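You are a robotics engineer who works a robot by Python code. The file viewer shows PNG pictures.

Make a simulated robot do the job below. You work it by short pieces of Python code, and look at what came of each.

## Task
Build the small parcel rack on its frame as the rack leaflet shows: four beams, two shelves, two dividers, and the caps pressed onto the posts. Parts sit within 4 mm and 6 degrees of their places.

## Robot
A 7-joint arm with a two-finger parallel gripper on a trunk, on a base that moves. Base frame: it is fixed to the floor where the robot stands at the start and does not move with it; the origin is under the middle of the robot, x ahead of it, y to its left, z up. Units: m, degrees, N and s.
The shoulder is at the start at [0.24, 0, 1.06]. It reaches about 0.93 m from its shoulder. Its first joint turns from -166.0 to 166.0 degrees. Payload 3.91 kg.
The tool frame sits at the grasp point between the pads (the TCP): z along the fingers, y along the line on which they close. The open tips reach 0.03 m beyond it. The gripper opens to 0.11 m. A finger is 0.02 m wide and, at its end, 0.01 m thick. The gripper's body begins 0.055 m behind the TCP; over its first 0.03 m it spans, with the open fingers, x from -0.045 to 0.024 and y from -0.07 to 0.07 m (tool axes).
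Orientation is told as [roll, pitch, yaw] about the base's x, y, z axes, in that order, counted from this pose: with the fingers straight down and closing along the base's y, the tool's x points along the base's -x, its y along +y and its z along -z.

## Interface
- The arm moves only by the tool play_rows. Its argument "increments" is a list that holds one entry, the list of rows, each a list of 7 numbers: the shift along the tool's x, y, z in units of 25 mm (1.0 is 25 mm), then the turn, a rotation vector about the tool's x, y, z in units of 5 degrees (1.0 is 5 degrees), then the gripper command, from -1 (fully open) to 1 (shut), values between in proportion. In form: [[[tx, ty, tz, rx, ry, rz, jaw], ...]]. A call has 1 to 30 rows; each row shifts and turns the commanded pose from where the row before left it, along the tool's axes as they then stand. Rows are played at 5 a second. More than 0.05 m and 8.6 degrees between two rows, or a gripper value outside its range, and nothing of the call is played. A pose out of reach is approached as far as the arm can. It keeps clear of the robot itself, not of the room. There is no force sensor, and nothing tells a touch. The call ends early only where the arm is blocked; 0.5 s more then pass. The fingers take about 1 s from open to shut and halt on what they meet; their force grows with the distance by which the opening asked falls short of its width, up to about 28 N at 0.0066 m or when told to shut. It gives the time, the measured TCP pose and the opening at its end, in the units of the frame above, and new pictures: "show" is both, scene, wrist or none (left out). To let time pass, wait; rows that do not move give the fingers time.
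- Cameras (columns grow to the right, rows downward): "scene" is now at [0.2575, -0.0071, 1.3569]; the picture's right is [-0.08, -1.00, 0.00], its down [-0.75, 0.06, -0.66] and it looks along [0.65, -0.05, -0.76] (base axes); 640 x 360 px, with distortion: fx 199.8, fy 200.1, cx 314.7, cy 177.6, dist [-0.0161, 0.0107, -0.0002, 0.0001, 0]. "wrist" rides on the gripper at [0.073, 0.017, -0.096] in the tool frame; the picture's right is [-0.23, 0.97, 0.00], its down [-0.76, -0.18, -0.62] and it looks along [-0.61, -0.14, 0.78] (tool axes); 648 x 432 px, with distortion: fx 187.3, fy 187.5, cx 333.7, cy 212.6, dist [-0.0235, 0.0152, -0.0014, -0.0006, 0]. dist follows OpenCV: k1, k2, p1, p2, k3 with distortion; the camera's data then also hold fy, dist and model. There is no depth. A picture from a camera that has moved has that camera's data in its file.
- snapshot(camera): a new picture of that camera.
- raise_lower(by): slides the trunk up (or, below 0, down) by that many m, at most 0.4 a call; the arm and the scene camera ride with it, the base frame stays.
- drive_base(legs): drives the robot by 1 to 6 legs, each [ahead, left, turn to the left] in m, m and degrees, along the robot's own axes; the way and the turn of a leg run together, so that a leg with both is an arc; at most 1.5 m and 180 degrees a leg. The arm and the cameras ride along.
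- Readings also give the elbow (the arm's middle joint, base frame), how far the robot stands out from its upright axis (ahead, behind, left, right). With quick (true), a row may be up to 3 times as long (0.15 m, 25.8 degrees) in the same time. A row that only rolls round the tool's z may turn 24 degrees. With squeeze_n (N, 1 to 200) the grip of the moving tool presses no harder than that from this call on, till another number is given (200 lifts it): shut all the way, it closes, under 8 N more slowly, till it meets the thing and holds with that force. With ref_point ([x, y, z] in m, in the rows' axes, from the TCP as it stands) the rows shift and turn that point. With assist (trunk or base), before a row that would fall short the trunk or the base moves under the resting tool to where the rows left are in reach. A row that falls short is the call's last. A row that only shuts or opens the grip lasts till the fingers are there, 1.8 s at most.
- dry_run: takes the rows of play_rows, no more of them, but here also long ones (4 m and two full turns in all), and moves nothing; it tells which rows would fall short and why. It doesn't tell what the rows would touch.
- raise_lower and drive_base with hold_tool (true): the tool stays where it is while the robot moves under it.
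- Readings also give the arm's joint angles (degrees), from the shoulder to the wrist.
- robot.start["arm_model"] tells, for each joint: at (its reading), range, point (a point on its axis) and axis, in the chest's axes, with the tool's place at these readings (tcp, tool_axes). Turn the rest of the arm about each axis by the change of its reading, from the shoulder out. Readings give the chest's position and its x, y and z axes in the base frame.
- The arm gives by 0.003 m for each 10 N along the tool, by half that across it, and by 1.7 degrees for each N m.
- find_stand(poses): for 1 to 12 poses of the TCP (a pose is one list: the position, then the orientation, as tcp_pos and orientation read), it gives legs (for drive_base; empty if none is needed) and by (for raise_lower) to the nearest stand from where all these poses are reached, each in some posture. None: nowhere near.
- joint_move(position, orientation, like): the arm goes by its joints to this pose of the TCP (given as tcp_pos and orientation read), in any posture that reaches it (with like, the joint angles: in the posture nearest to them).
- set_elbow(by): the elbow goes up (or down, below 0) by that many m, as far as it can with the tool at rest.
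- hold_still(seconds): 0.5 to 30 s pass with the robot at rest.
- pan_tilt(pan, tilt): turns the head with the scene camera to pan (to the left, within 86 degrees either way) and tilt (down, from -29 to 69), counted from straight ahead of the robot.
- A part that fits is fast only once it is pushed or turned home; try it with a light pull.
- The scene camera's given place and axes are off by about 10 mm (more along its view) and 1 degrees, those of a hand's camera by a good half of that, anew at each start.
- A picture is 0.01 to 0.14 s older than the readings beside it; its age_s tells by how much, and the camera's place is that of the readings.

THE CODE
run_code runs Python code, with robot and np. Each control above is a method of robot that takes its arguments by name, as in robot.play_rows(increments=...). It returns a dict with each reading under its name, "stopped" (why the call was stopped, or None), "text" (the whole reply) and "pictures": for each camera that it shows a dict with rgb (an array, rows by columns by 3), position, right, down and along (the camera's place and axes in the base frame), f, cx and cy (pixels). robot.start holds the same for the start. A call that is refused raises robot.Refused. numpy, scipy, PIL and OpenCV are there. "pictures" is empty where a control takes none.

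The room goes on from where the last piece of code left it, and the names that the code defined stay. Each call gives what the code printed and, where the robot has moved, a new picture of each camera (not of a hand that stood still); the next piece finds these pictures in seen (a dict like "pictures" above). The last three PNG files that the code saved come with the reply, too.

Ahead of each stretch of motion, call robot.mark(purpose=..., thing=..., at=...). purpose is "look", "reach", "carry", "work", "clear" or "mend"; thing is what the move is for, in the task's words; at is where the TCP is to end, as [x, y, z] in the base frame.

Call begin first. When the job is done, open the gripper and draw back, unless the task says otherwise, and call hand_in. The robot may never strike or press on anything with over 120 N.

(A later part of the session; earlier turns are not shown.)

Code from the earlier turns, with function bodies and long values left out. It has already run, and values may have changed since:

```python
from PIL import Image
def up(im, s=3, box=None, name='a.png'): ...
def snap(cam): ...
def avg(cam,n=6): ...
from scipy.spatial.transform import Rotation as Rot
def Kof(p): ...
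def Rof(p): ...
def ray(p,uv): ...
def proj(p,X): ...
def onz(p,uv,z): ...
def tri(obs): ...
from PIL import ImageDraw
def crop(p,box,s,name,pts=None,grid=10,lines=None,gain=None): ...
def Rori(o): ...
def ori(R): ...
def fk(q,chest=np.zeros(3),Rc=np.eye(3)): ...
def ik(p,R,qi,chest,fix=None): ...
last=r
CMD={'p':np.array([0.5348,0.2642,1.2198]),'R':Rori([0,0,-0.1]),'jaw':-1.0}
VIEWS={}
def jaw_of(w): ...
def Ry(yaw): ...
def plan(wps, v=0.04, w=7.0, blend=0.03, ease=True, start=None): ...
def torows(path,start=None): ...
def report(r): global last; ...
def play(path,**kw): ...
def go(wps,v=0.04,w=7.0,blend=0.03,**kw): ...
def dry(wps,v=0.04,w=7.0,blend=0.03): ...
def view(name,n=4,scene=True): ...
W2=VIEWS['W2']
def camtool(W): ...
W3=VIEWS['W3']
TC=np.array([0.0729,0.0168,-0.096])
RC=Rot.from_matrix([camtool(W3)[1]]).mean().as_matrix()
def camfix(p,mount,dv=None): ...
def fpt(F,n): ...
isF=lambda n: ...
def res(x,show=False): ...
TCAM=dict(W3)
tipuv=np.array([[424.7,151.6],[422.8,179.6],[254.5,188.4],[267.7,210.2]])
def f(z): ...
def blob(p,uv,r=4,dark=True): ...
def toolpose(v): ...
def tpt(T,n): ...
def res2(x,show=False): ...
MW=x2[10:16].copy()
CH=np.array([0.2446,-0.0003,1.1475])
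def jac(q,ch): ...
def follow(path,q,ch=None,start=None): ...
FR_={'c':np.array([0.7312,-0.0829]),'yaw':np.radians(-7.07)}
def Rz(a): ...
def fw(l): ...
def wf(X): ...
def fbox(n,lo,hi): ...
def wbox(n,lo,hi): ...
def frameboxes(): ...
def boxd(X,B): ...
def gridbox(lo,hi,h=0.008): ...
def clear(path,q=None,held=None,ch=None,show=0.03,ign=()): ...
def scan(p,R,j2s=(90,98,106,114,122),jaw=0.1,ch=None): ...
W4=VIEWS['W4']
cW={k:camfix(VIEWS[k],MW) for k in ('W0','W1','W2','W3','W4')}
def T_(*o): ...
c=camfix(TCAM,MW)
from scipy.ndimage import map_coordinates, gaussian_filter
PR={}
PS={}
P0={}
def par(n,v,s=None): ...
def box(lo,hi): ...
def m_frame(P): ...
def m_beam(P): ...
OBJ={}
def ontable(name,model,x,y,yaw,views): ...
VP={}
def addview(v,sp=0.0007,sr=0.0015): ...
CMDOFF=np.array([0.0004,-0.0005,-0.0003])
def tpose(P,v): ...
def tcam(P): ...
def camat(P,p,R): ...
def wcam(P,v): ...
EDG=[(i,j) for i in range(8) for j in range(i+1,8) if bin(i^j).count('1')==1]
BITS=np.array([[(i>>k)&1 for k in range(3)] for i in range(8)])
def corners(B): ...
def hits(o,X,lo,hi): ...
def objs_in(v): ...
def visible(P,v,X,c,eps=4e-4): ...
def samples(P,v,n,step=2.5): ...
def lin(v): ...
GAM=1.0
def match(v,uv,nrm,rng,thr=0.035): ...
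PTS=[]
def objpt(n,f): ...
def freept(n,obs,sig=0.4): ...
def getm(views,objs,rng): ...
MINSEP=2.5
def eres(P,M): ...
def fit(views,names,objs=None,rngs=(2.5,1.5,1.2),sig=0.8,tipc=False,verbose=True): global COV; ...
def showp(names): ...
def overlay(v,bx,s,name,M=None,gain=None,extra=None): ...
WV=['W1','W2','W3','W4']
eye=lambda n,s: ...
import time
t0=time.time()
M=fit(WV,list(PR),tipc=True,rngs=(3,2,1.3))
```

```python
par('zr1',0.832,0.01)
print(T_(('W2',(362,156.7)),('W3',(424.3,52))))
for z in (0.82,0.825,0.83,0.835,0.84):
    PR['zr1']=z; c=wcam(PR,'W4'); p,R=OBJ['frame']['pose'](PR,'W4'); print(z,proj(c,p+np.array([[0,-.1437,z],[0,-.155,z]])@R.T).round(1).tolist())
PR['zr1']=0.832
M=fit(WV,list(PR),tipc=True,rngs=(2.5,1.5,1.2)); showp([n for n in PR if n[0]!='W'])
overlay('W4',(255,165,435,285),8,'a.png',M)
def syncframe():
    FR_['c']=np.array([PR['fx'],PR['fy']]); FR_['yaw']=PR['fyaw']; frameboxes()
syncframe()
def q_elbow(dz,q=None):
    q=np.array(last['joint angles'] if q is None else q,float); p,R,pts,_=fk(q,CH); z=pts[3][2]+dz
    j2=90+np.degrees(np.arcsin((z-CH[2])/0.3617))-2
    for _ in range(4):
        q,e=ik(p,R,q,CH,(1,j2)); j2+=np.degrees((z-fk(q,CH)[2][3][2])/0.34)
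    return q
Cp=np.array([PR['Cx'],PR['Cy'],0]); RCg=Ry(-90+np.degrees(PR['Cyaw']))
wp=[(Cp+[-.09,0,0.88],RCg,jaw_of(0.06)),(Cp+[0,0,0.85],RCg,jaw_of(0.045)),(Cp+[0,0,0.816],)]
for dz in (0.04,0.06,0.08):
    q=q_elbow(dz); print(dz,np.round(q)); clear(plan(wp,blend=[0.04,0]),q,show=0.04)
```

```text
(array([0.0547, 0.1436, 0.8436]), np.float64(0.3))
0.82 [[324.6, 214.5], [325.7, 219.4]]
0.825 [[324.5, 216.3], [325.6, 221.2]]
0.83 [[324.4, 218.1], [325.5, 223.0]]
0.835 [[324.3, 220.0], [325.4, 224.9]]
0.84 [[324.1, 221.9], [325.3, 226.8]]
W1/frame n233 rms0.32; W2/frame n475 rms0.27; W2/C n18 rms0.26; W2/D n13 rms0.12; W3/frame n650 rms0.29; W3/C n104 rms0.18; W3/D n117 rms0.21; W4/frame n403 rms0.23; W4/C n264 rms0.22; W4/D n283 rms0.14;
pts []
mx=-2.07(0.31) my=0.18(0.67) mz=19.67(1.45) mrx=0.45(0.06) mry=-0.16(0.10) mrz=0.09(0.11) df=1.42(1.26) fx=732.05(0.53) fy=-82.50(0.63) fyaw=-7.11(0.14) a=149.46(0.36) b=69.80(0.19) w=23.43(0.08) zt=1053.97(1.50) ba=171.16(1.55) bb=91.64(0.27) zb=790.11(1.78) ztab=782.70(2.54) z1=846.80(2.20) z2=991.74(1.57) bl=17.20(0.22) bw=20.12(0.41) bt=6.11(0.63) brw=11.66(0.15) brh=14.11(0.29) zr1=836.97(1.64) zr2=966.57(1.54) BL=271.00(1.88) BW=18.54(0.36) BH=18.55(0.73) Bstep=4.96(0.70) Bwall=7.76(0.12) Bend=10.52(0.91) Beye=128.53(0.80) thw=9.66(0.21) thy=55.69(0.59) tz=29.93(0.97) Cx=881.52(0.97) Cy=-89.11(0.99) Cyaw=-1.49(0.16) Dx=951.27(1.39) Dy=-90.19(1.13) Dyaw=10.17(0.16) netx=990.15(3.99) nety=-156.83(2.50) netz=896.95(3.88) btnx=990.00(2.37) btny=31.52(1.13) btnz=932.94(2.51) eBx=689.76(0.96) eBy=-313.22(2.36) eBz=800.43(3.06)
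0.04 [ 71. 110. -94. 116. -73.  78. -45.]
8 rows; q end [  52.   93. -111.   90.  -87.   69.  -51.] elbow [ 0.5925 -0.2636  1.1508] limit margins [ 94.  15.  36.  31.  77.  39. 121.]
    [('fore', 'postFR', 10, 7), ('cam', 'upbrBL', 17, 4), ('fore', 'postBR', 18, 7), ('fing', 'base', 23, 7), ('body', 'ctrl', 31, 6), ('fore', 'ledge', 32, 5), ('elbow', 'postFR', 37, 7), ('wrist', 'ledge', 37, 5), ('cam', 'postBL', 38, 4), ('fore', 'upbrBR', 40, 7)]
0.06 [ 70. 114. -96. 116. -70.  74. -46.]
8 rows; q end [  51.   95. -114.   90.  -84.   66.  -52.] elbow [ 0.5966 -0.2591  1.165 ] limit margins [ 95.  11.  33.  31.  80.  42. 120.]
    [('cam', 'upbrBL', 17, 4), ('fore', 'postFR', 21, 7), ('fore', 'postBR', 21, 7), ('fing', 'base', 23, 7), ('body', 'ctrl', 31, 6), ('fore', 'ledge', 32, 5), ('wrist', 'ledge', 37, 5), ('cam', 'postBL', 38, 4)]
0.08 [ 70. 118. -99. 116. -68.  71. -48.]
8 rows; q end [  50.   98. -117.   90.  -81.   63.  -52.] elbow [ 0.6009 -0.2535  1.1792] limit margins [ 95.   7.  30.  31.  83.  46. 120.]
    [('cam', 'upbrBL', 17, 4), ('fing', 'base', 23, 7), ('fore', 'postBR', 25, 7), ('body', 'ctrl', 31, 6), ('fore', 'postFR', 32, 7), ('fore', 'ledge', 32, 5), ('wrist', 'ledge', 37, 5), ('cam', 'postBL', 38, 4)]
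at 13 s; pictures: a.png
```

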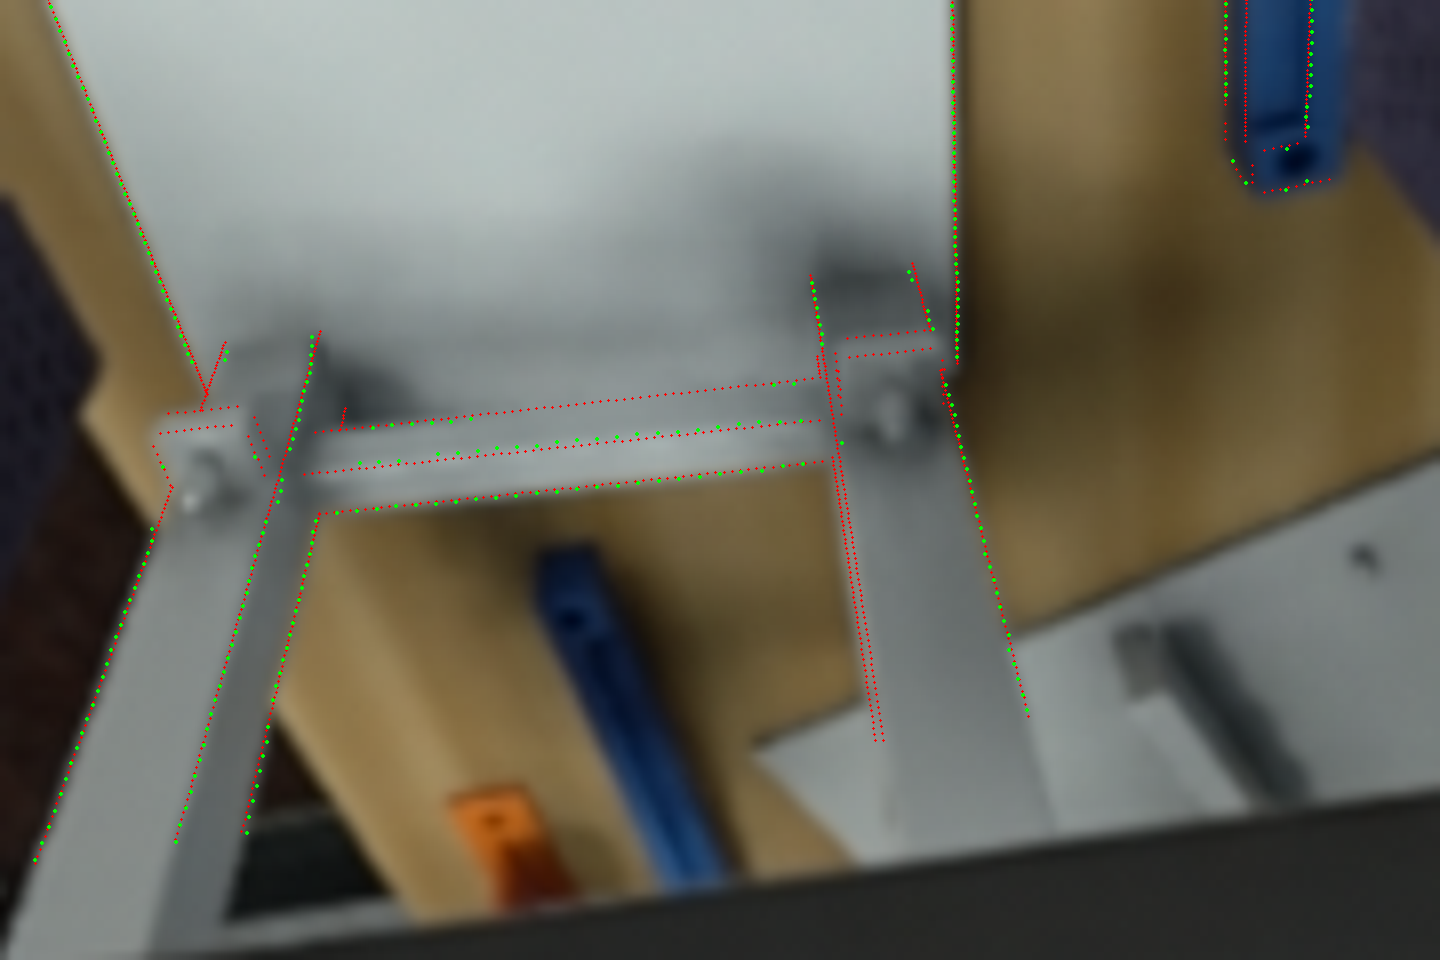

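```python
robot.mark(purpose="reach", thing="lower rear beam", at=list(Cp+[0,0,0.816]))
r=robot.set_elbow(by=0.08); report(r)
P=plan([(Cp+[-.085,-.004,0.88],RCg,jaw_of(0.06)),(Cp+[0,0,0.85],RCg,jaw_of(0.045))],blend=[0.04]); clear(P,show=0.04)
play(P)
W=view('5'); up(W['rgb'],3,None,'a.png'); print(camtool(W)[0])
```

```text
t 13.5 tcp [0.7709, -0.09, 0.9985] [-0.1, 0.0, -91.7] grip 0.1099 err mm [ 0.9  0.  -1.5] deg [0.  0.1 0.3] stopped None
   q [69.5, 118.1, -99.3, 116.3, -67.4, 70.4, -47.9] elbow [0.4908, -0.2878, 1.3113] chest [0.2434, -0.0003, 1.1475]
7 rows; q end [  51.  101. -115.   92.  -79.   65.  -52.] elbow [ 0.5953 -0.2556  1.2006] limit margins [ 96.   7.  32.  31.  84.  46. 120.]
    [('cam', 'upbrBL', 19, 4), ('fore', 'ledge', 29, 6), ('body', 'ctrl', 31, 6), ('fing', 'base', 32, 5), ('wrist', 'ledge', 37, 5)]
t 15.7 tcp [0.8825, -0.0877, 0.8485] [-0.1, -0.2, -91.4] grip 0.0498 err mm [ 1.   1.4 -1.5] deg [-0.2   0.11  0.09] stopped None
   q [51.8, 96.0, -110.4, 91.1, -84.1, 69.8, -51.6] elbow [0.5914, -0.2664, 1.1732] chest [0.2448, -0.0002, 1.149]
[ 0.0712  0.0175 -0.0949]
at 16 s; pictures: scene, wrist, a.png
```

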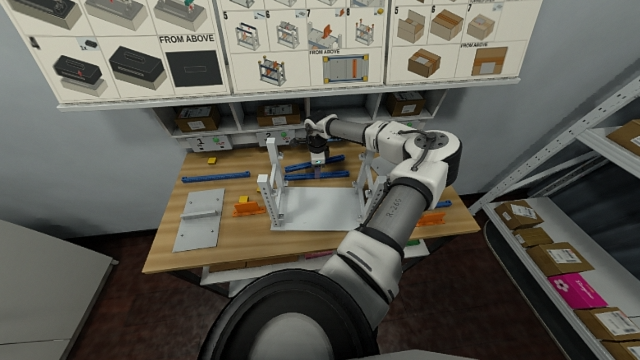

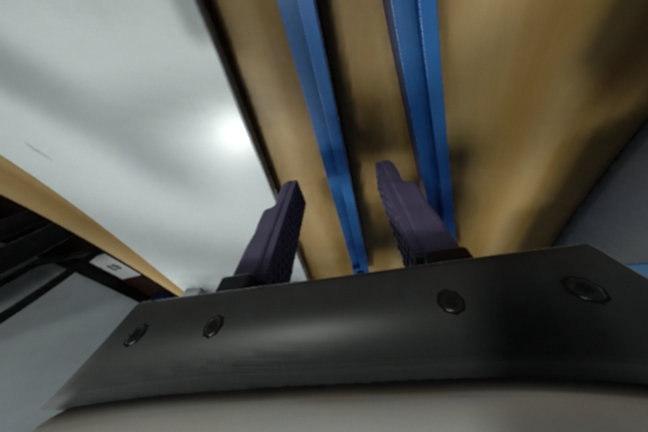

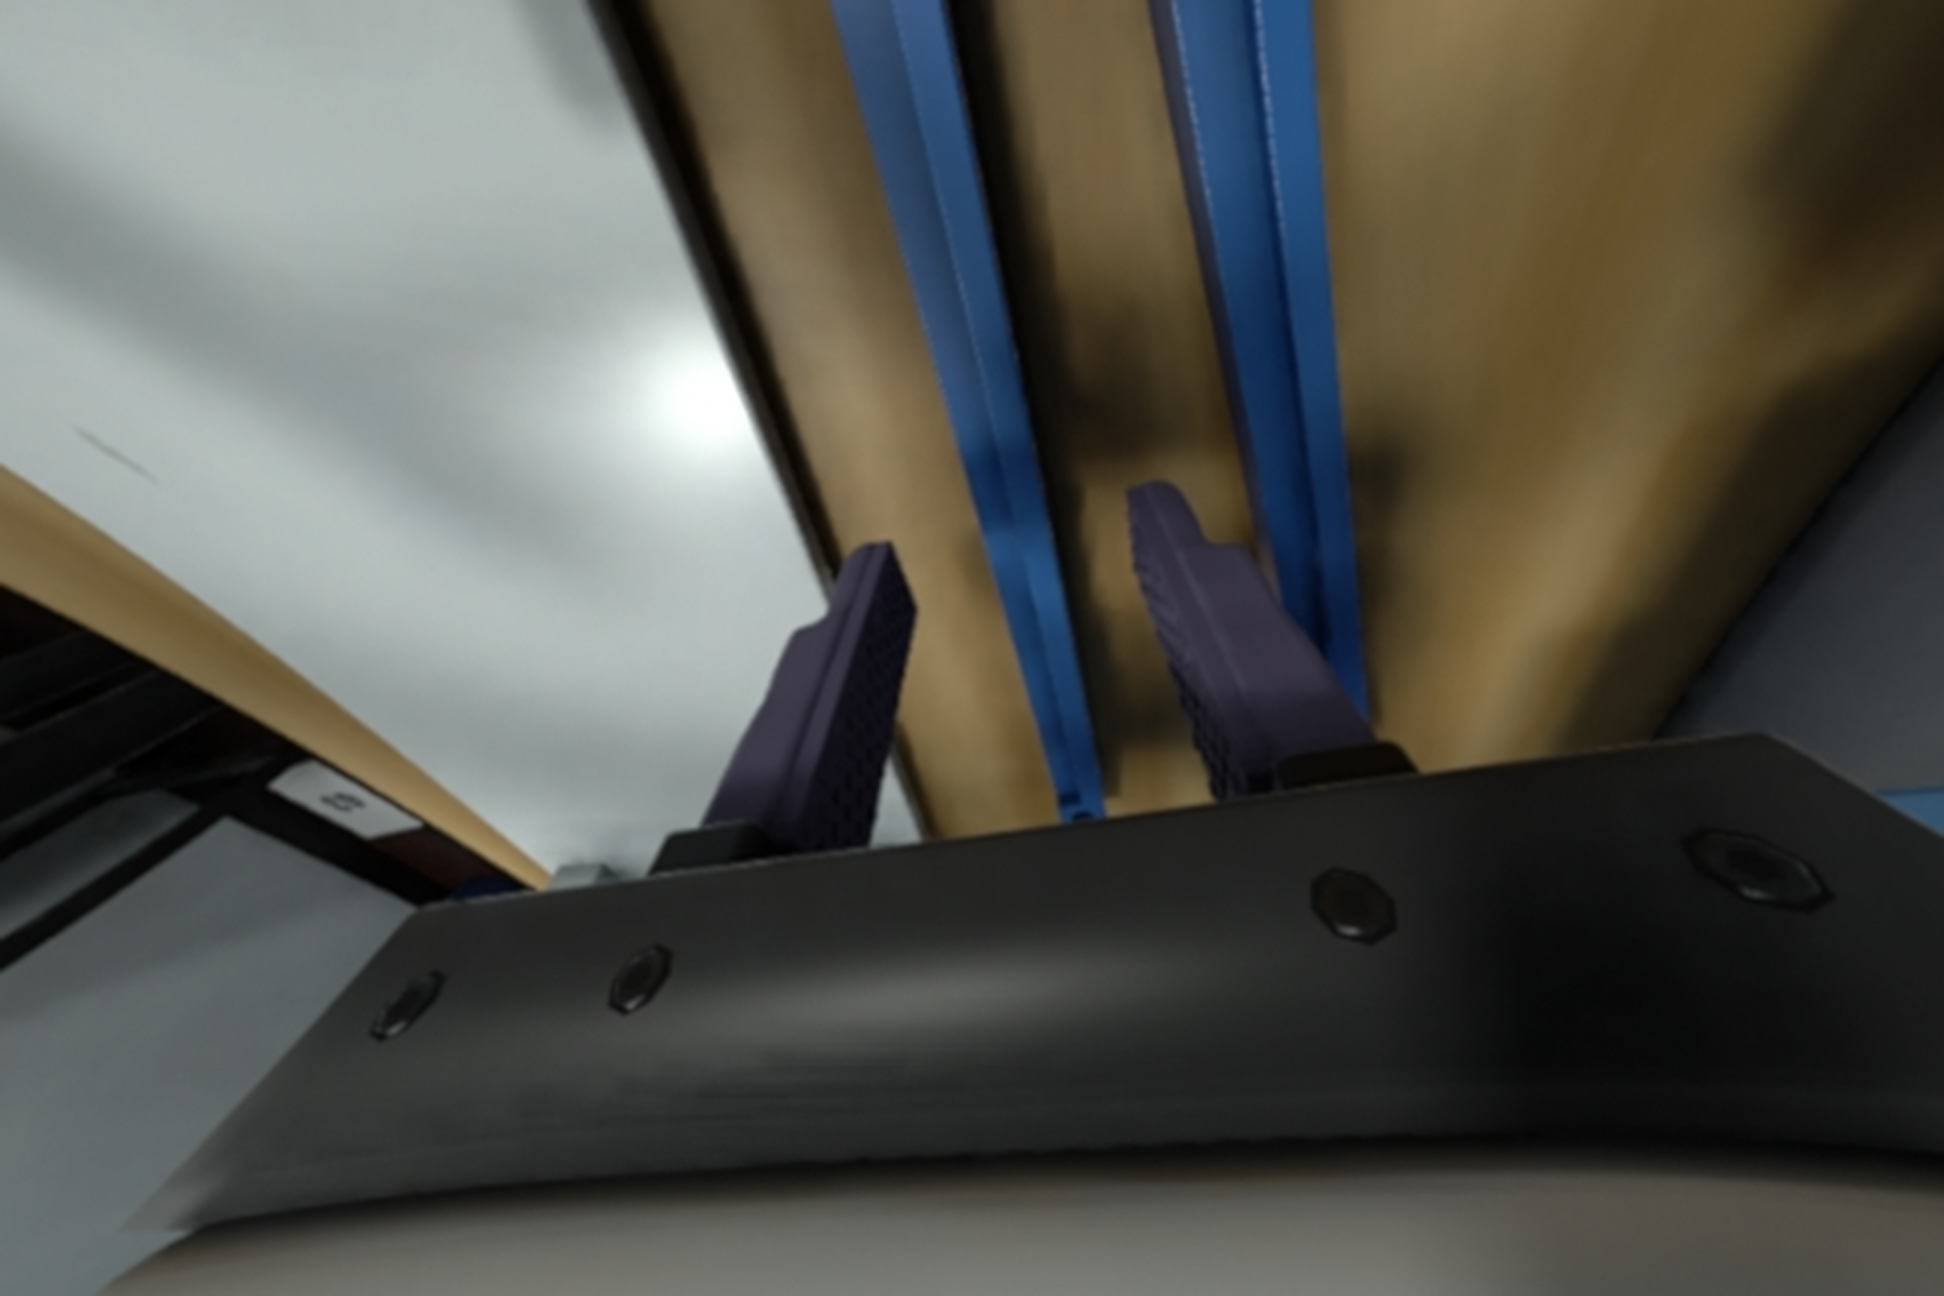

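```python
W5=VIEWS['W5']; addview('W5'); WV.append('W5')
for n in 'CD': OBJ[n]['views'].append('W5')
par('Bend',0.017,0.001)
M=fit(WV,list(PR),tipc=True,rngs=(4,2.5,1.5,1.2)); showp([n for n in PR if n[0]!='W' or n[:2]=='W5'])
tp=lambda w:np.array([[.0096,w,.03],[-.0096,w,.03],[.0096,-w,.03],[-.0096,-w,.03]])
p,R=tpose(PR,'W5'); print(p,ori(R))
overlay('W5',(180,0,480,300),4,'a.png',M,extra=p+tp(0.0255)@R.T)
overlay('W5',(270,145,410,290),9,'b.png',M,extra=np.vstack([p+tp(0.0255)@R.T,eye('C',-1)(PR,'W5')]),gain=(0,180))
clear(plan([(Cp+[0,0,0.816],)]),show=0.04)
```

```text
W1/frame n236 rms0.33; W2/frame n471 rms0.27; W2/C n25 rms0.24; W2/D n15 rms0.32; W3/frame n632 rms0.29; W3/C n97 rms0.21; W3/D n110 rms0.21; W4/frame n396 rms0.24; W4/C n257 rms0.25; W4/D n279 rms0.15; W5/frame n226 rms0.17; W5/C n238 rms0.26; W5/D n296 rms0.19;
pts []
mx=-2.11(0.30) my=0.25(0.66) mz=19.20(1.38) mrx=0.45(0.05) mry=-0.13(0.09) mrz=0.09(0.10) df=1.25(1.14) fx=731.88(0.42) fy=-82.21(0.56) fyaw=-7.05(0.14) a=149.42(0.29) b=69.82(0.16) w=23.42(0.08) zt=1054.37(1.43) ba=171.20(1.52) bb=91.59(0.19) zb=790.36(1.49) ztab=780.71(1.51) z1=846.56(2.09) z2=992.22(1.55) bl=17.32(0.28) bw=20.21(0.59) bt=5.92(0.82) brw=11.64(0.15) brh=14.14(0.29) zr1=837.44(1.49) zr2=967.02(1.45) BL=272.33(1.24) BW=17.88(0.11) BH=20.17(0.22) Bstep=6.37(0.21) Bwall=7.85(0.07) Bend=16.02(0.73) Beye=128.91(0.48) thw=9.70(0.20) thy=55.92(0.56) tz=29.93(0.97) Cx=882.12(0.50) Cy=-88.91(0.87) Cyaw=-1.49(0.14) Dx=952.06(0.63) Dy=-89.75(1.04) Dyaw=10.23(0.15) netx=989.77(3.95) nety=-156.17(2.45) netz=897.74(3.84) btnx=989.59(2.32) btny=32.00(1.10) btnz=933.53(2.46) eBx=689.80(0.89) eBy=-312.98(2.26) eBz=800.78(2.94) W5dx=0.42(0.51) W5rx=-0.02(0.07) W5dy=-0.20(0.61) W5ry=-0.02(0.06) W5dz=0.18(0.53) W5rz=-0.08(0.06)
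[ 0.883  -0.0891  0.8487] [ -0.0681  -0.2119 -91.4275]
1 rows; q end [  52.   94. -112.   90.  -86.   68.  -51.] elbow [ 0.594  -0.262   1.1562] limit margins [112.  30.  35.  57.  78.  47. 121.]
    [('fore', 'postFR', 14, 0), ('fore', 'postBR', 19, 0), ('fing', 'base', 23, 0), ('body', 'ctrl', 31, 0)]
at 16 s; pictures: a.png, b.png
```

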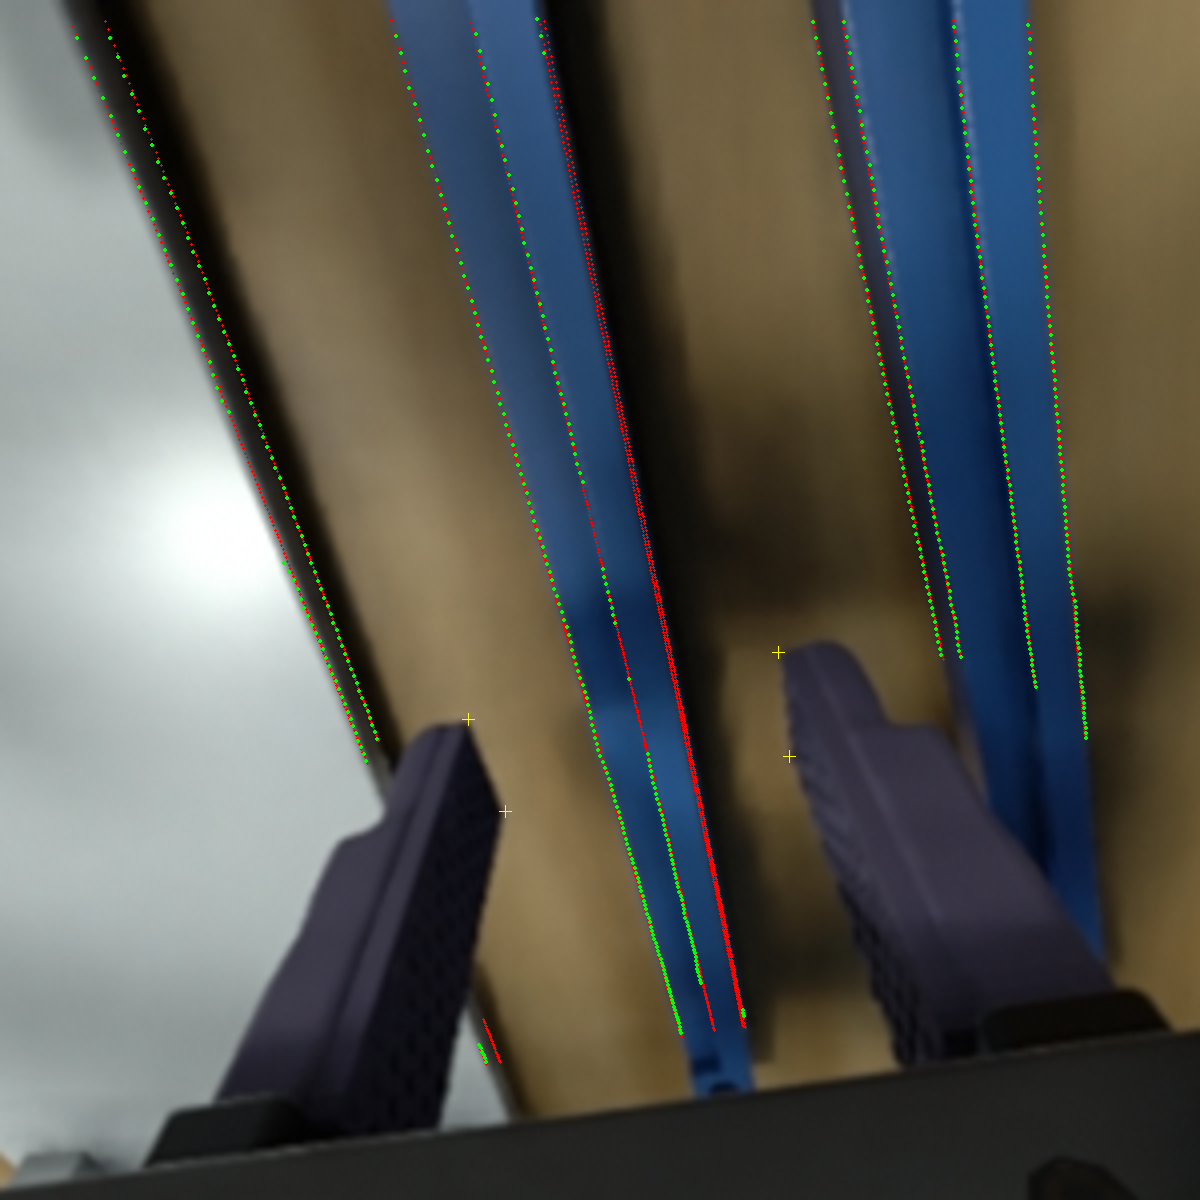

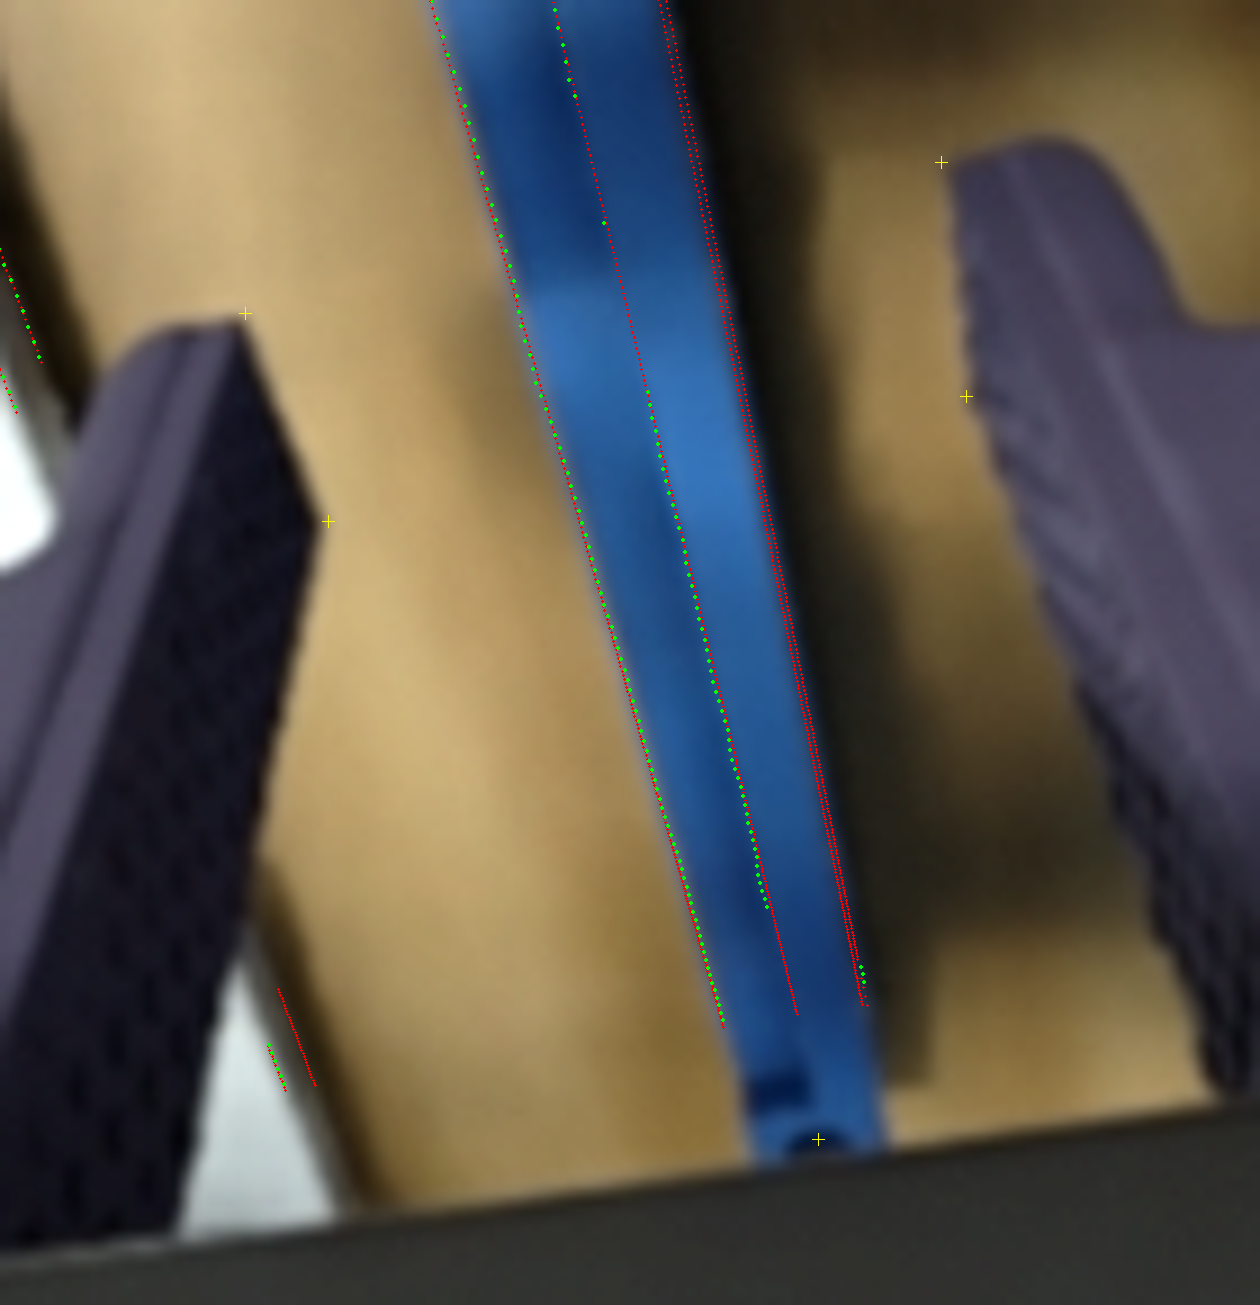

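```python
def beampts(n,v,s=-1):
    p,R=OBJ[n]['pose'](PR,v); P=PR; e=P['BL']/2-P['Bend']; W=P['BW']/2; H=P['BH']
    L=[[-W,s*e,H],[W-P['Bwall'],s*e,H],[-W,s*e,H-P['Bstep']],[W-P['Bwall'],s*e,H-P['Bstep']],[-W,s*P['BL']/2,H],[W,s*P['BL']/2,H]]
    return p+np.array(L)@R.T
def ring(n,v,s,r=0.0045):
    p,R=OBJ[n]['pose'](PR,v); t=np.linspace(0,2*np.pi,25); return proj(wcam(PR,v),p+np.c_[r*np.cos(t),s*PR['Beye']+r*np.sin(t),0*t+PR['BH']]@R.T)
ims=[]
for v,bx,n,s in (('W5',(345,253,377,281),'C',-1),('W4',(400,168,432,196),'C',-1),('W3',(424,80,456,108),'C',1),('W3',(438,96,470,124),'D',1)):
    crop(VIEWS[v],bx,24,'/tmp/t.png',pts=proj(wcam(PR,v),beampts(n,v,s)),lines=[ring(n,v,s)],gain=(0,150),grid=5); ims.append(np.array(Image.open('/tmp/t.png')))
Image.fromarray(np.vstack([np.hstack(ims[:2]),np.hstack(ims[2:])])).save('a.png')
```

```text
at 16 s; pictures: t.png, a.png
```

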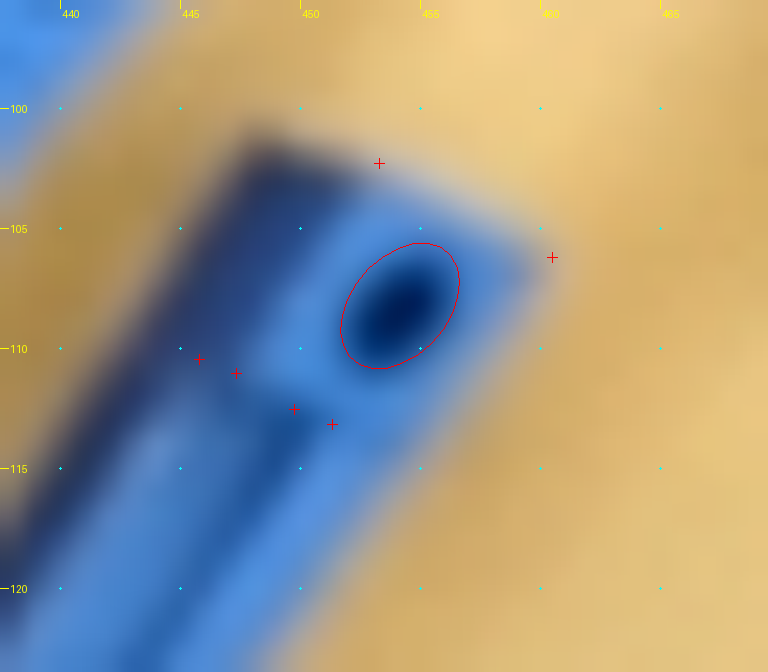

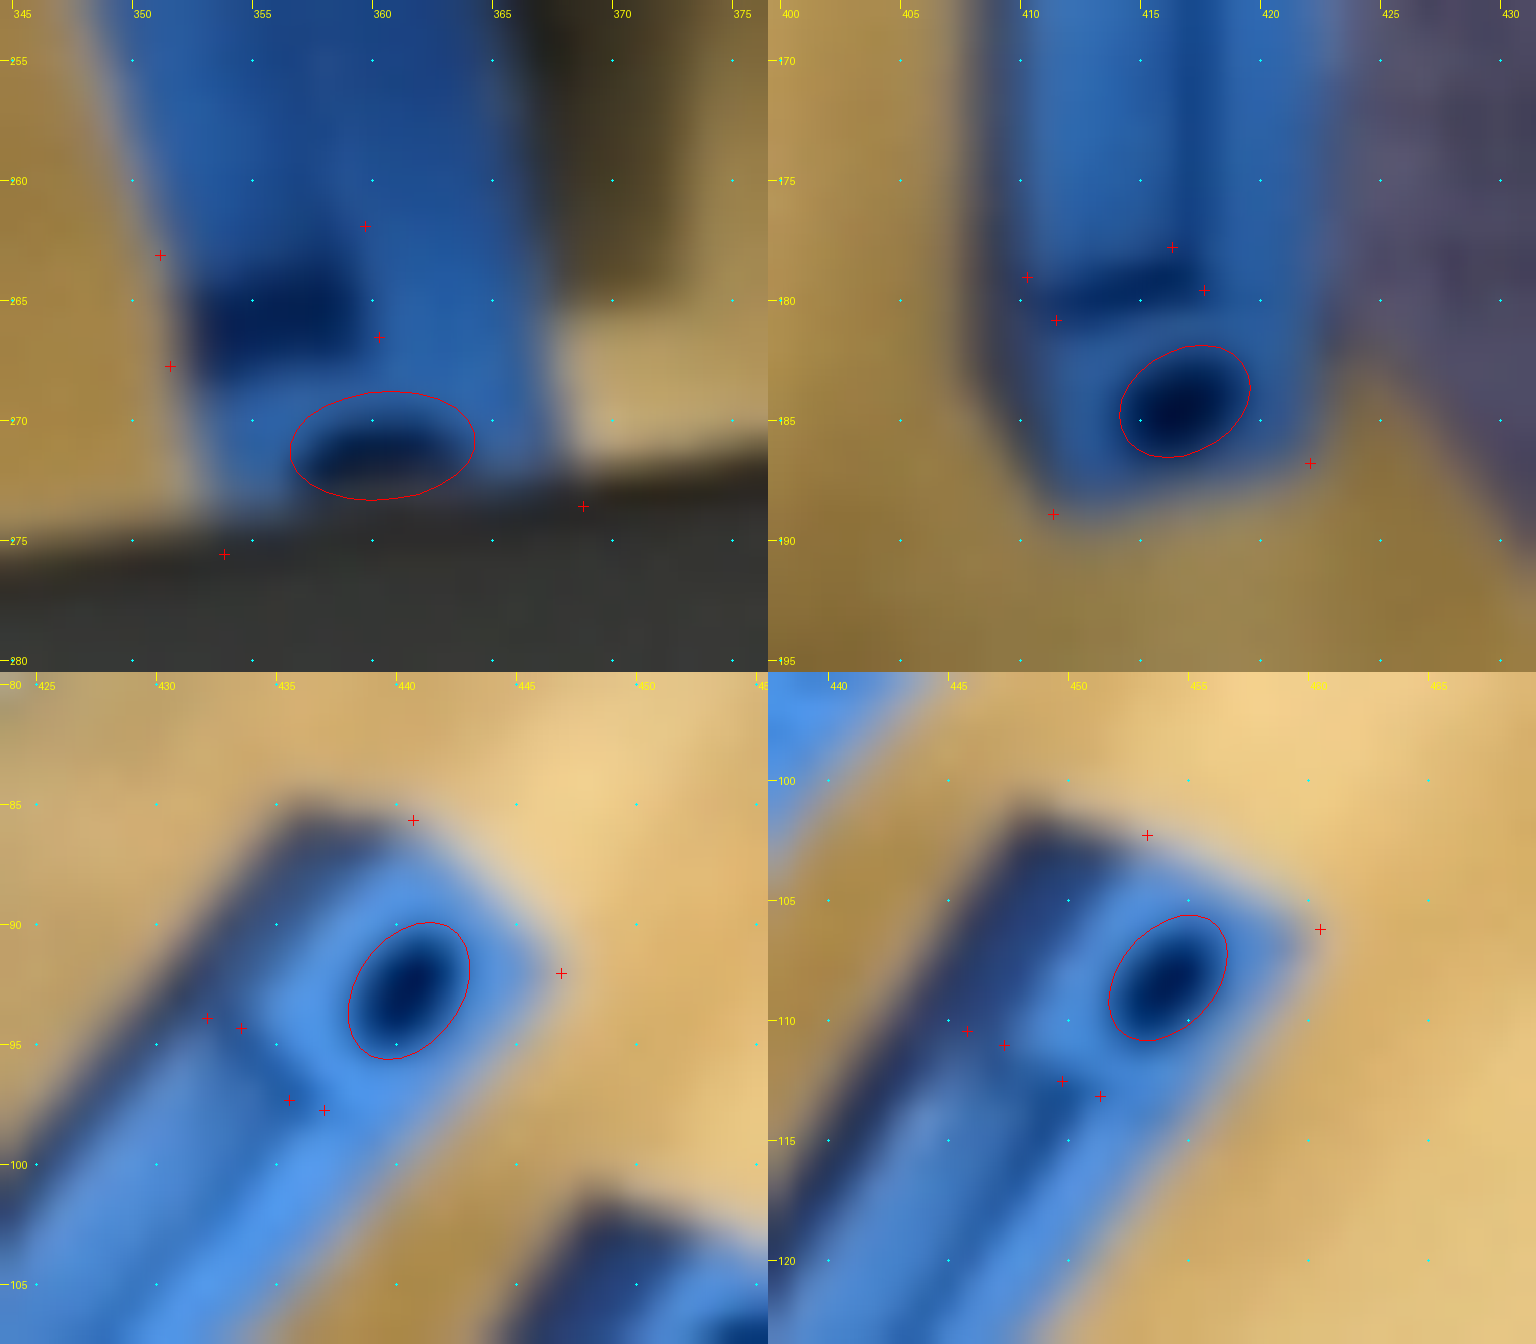

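```python
def match(v,uv,nrm,rng,thr=0.03):
    im=lin(v); s=np.arange(-rng-1.5,rng+1.51,0.25); tg=np.c_[nrm[:,1],-nrm[:,0]]; prof=0
    for o in (-1,0,1):
        Q=uv[:,None]+s[None,:,None]*nrm[:,None]+o*tg[:,None]
        prof=prof+np.stack([map_coordinates(im[...,k],[Q[...,1],Q[...,0]],order=1,mode='nearest') for k in range(3)],-1)/3
    sc=GAM*np.maximum(prof.mean((1,2)),0.01)**((GAM-1)/GAM)
    g=np.linalg.norm(prof[:,4:]-prof[:,:-4],axis=2)/sc[:,None]; g=gaussian_filter(g,(0,1.5),mode='nearest'); s=s[2:-2]
    k=g[:,1:-1].argmax(1)+1; I=np.arange(len(g)); a,b,c=g[I,k-1],g[I,k],g[I,k+1]
    off=s[k]+0.25*0.5*(a-c)/np.minimum(a-2*b+c,-1e-9)
    return off,(b>thr)&(np.abs(off)<rng)&(b>=a)&(b>=c),b
def setgam(g):
    global GAM; GAM=g
    for W in VIEWS.values(): W.pop('lin',None)
stp=lambda n,s,dz:objpt(n,lambda P:[-P['Bwall']/2,s*(P['BL']/2-P['Bend']),P['BH']-dz*P['Bstep']])
PTS.append(('W5',stp('C',-1,0.5),(355.6,265.9),0.4)); PTS.append(('W4',stp('C',-1,0.5),(414.2,179.7),0.4))
par('Bend',0.016,0.002)
PRsave=dict(PR)
for g in (1.0,2.2):
    setgam(g); M=fit(WV,list(PR),tipc=True,rngs=(1.5,1.2)); showp([n for n in PR if n[0]!='W' or n[:2]=='W5'])
p,R=tpose(PR,'W5'); print(p,ori(R),CMD['p'])
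```

```text
W1/frame n235 rms0.32; W2/frame n485 rms0.28; W2/C n27 rms0.25; W2/D n15 rms0.24; W3/frame n659 rms0.29; W3/C n102 rms0.20; W3/D n115 rms0.20; W4/frame n405 rms0.25; W4/C n263 rms0.25; W4/D n279 rms0.15; W5/frame n226 rms0.17; W5/C n247 rms0.25; W5/D n294 rms0.19;
pts []
mx=-2.08(0.30) my=0.24(0.66) mz=19.26(1.38) mrx=0.45(0.05) mry=-0.15(0.09) mrz=0.10(0.10) df=1.31(1.13) fx=731.86(0.42) fy=-82.29(0.55) fyaw=-7.07(0.13) a=149.42(0.29) b=69.81(0.16) w=23.42(0.08) zt=1054.36(1.43) ba=171.17(1.52) bb=91.57(0.19) zb=790.36(1.49) ztab=780.73(1.51) z1=847.18(2.08) z2=992.13(1.49) bl=17.19(0.23) bw=20.12(0.41) bt=6.10(0.63) brw=11.62(0.14) brh=14.15(0.28) zr1=837.43(1.49) zr2=967.02(1.45) BL=271.69(1.27) BW=17.88(0.10) BH=20.16(0.22) Bstep=6.36(0.21) Bwall=7.85(0.07) Bend=14.81(0.87) Beye=128.90(0.48) thw=9.70(0.20) thy=55.88(0.56) tz=29.93(0.97) Cx=882.07(0.50) Cy=-89.03(0.85) Cyaw=-1.52(0.14) Dx=952.00(0.63) Dy=-89.92(1.04) Dyaw=10.20(0.15) netx=989.31(3.95) nety=-156.16(2.45) netz=898.07(3.84) btnx=989.56(2.33) btny=31.85(1.08) btnz=933.51(2.46) eBx=689.72(0.88) eBy=-312.91(2.26) eBz=800.92(2.93) W5dx=0.39(0.51) W5rx=-0.02(0.07) W5dy=-0.01(0.56) W5ry=-0.01(0.06) W5dz=0.10(0.52) W5rz=-0.09(0.05)
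W1/frame n246 rms0.26; W2/frame n487 rms0.29; W2/C n61 rms0.14; W2/D n54 rms0.13; W3/frame n667 rms0.31; W3/C n119 rms0.15; W3/D n135 rms0.17; W4/frame n403 rms0.25; W4/C n303 rms0.23; W4/D n280 rms0.18; W5/frame n199 rms0.35; W5/C n253 rms0.13; W5/D n294 rms0.21;
pts []
mx=-2.13(0.30) my=0.22(0.66) mz=19.13(1.38) mrx=0.43(0.05) mry=-0.14(0.09) mrz=0.10(0.10) df=0.33(1.11) fx=731.75(0.42) fy=-82.32(0.55) fyaw=-7.07(0.13) a=149.47(0.28) b=69.80(0.16) w=23.16(0.08) zt=1054.46(1.43) ba=171.15(1.37) bb=91.11(0.19) zb=790.60(1.49) ztab=779.34(1.51) z1=847.47(2.08) z2=992.29(1.49) bl=17.18(0.23) bw=19.90(0.42) bt=5.94(0.63) brw=11.18(0.14) brh=14.26(0.29) zr1=837.12(1.49) zr2=967.22(1.45) BL=273.85(1.30) BW=17.76(0.10) BH=21.50(0.23) Bstep=6.33(0.20) Bwall=7.67(0.07) Bend=15.75(0.92) Beye=129.04(0.47) thw=9.72(0.21) thy=55.98(0.56) tz=29.93(0.97) Cx=882.04(0.50) Cy=-89.18(0.85) Cyaw=-1.57(0.14) Dx=952.37(0.63) Dy=-90.08(1.05) Dyaw=10.26(0.14) netx=989.96(3.95) nety=-156.50(2.45) netz=897.67(3.83) btnx=989.61(2.34) btny=31.83(1.09) btnz=933.80(2.47) eBx=689.62(0.88) eBy=-312.75(2.26) eBz=801.34(2.93) W5dx=0.53(0.50) W5rx=0.03(0.07) W5dy=-0.11(0.57) W5ry=-0.01(0.06) W5dz=0.25(0.52) W5rz=-0.03(0.06)
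[ 0.8831 -0.089   0.8488] [ -0.0775  -0.168  -91.3687] [ 0.8815 -0.0891  0.85  ]
at 16 s; pictures: none, as the robot has not moved
```

```python
setgam(1.0); M=fit(WV,list(PR),tipc=True,rngs=(1.5,1.2),verbose=False); syncframe()
r=robot.set_elbow(by=0.04); report(r)
G=np.array([0.8810,-0.0891,0.815]); RCg=Ry(-91.6)
P=plan([(G,RCg,jaw_of(0.036))],v=0.02); clear(P,show=0.04); play(P)
r=play([(G,RCg,1.0)])
W=view('6'); up(W['rgb'],2,None,'a.png')
```

```text
t 16.4 tcp [0.8825, -0.0876, 0.8487] [0.0, -0.2, -91.4] grip 0.0451 err mm [ 1.   1.5 -1.3] deg [-0.2   0.01  0.09] stopped None
   q [49.2, 102.8, -117.4, 91.3, -76.4, 63.2, -52.9] elbow [0.5995, -0.2502, 1.2112] chest [0.244, 0.0009, 1.1455]
3 rows; q end [  48.  100. -120.   90.  -79.   61.  -52.] elbow [ 0.6046 -0.2479  1.1909] limit margins [115.  22.  27.  56.  85.  53. 119.]
    [('fing', 'base', 26, 1), ('fore', 'postBR', 29, 2), ('body', 'ctrl', 31, 0), ('fore', 'ledge', 37, 0), ('fore', 'postFR', 40, 2)]
t 17.7 tcp [0.882, -0.089, 0.8132] [-0.1, -0.1, -91.4] grip 0.0412 err mm [ 1.   0.1 -1.8] deg [-0.1  0.1  0.2] stopped None
   q [48.1, 99.6, -119.7, 89.7, -78.9, 61.0, -52.5] elbow [0.6071, -0.2463, 1.1872] chest [0.2441, 0.0007, 1.1457]
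t 18.3 tcp [0.8821, -0.0889, 0.8132] [-0.1, -0.1, -91.4] grip 0.0174 err mm [ 1.1  0.2 -1.8] deg [-0.1  0.1  0.2] stopped None
   q [48.1, 99.6, -119.7, 89.7, -78.9, 61.0, -52.5] elbow [0.6071, -0.2463, 1.1872] chest [0.2441, 0.0007, 1.1457]
at 18 s; pictures: scene, wrist, a.png
```

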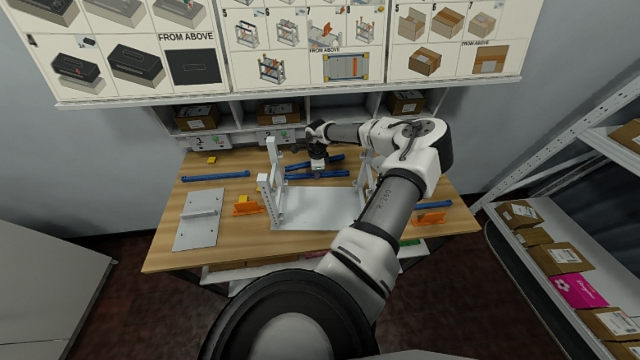

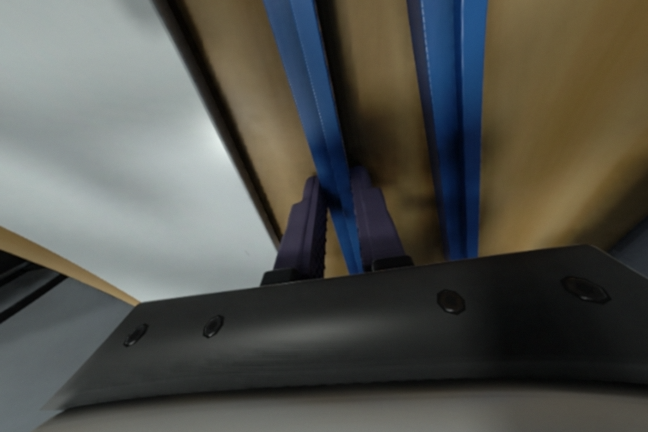

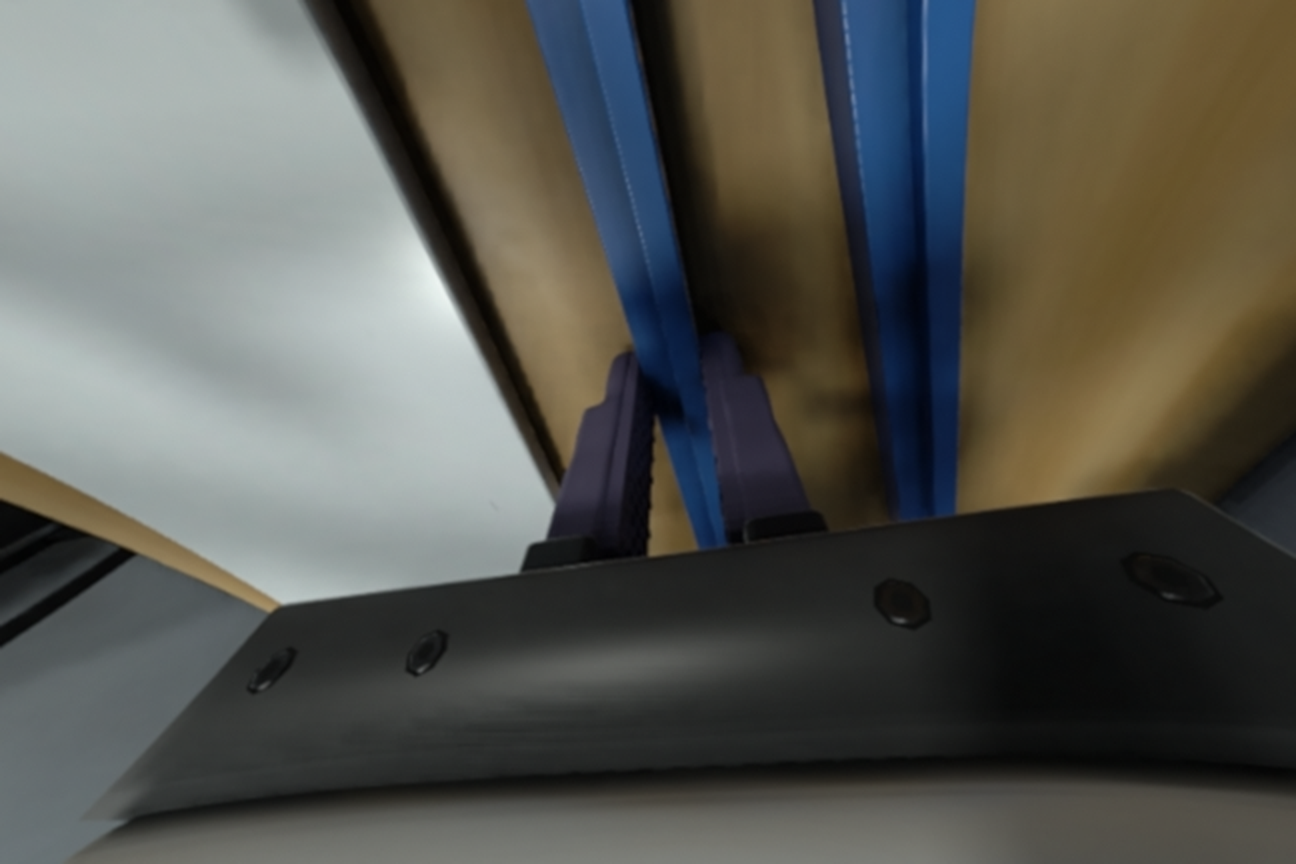

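```python
A_BEAM=np.array([[0,1,0],[1,0,0],[0,0,-1.]])   # object axes in the tool frame (wall on tool +y)
def hold(name,model,A,pos,views,sp=(0.0003,0.002,0.002),sr=(0.02,0.02,0.02)):
    for k,c in enumerate('xyz'): par(name+c,pos[k],sp[k]); par(name+'r'+c,0,sr[k])
    def pose(P,v,n=name,A=A):
        p,R=tpose(P,v); return p+R@np.array([P[n+c] for c in 'xyz']),R@Rot.from_rotvec([P[n+'r'+c] for c in 'xyz']).as_matrix()@A
    OBJ[name]=dict(model=model,pose=pose,views=views,A=A)
def inhand(n): return np.array([PR[n+c] for c in 'xyz']),Rot.from_rotvec([PR[n+'r'+c] for c in 'xyz']).as_matrix()@OBJ[n]['A']
vpar=lambda v:[v+a+k for k in 'xyz' for a in 'dr']
hpar=lambda n:[n+c for c in 'xyz']+[n+'r'+c for c in 'xyz']
CMDOFF=np.array([0.001,-0.0002,-0.001])
addview('W6'); OBJ['D']['views'].append('W6')
p,R=tpose(PR,'W6'); pc,Rc_=OBJ['C']['pose'](PR,'W6'); h=R.T@(pc-p); print('in hand from table fit',h)
hold('HC',m_beam,A_BEAM,[h[0],0,h[2]],['W6'],sp=(0.0003,0.001,0.001),sr=(0.01,0.003,0.01))
M=fit(['W6'],vpar('W6')+hpar('HC'),rngs=(3,2,1.2)); showp(vpar('W6')+hpar('HC')); p,R=tpose(PR,'W6'); print(p,ori(R))
overlay('W6',(180,0,500,290),4,'a.png',M)
def heldpts(n):
    h,A=inhand(n); return np.vstack([gridbox(lo,hi,0.006) for lo,hi in OBJ[n]['model'](PR)])@A.T+h
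fy=np.degrees(PR['fyaw']); RB=Ry(-90+fy)
wp=[(CMD['p']+[-0.004,0,0.016],),(fw([0.112,0,0.862]),RB),(fw([0.10,0,0.902]),RB)]
clear(plan(wp,v=0.025,blend=0.015),held=heldpts('HC'),show=0.03)
```

```text
in hand from table fit [-0.0002 -0.0001  0.0333]
W6/frame n168 rms0.20; W6/D n401 rms0.37; W6/HC n196 rms0.30;
pts []
W6dx=0.02(0.05) W6rx=-0.09(0.05) W6dy=-0.99(0.47) W6ry=-0.01(0.03) W6dz=-0.41(0.13) W6rz=-0.02(0.03) HCx=-0.24(0.30) HCy=0.04(0.16) HCz=32.68(0.57) HCrx=-0.17(0.34) HCry=0.12(0.17) HCrz=0.18(0.05)
[ 0.8823 -0.0897  0.8137] [ -0.0677  -0.2065 -91.3875]
6 rows; q end [  58.  111. -114.  104.  -74.   63.  -44.] elbow [ 0.5555 -0.2715  1.2606] limit margins [106.  13.  28.  43.  86.  52. 120.]
    [('held', 'postBR', 9, 5), ('held', 'lobrBR', 10, 5), ('held', 'postBL', 10, 5), ('held', 'lobrBL', 11, 5), ('fore', 'ledge', 19, 5), ('wrist', 'ledge', 24, 5), ('cam', 'upbrBL', 25, 5), ('held', 'base', 29, 1)]
at 18 s; pictures: a.png
```

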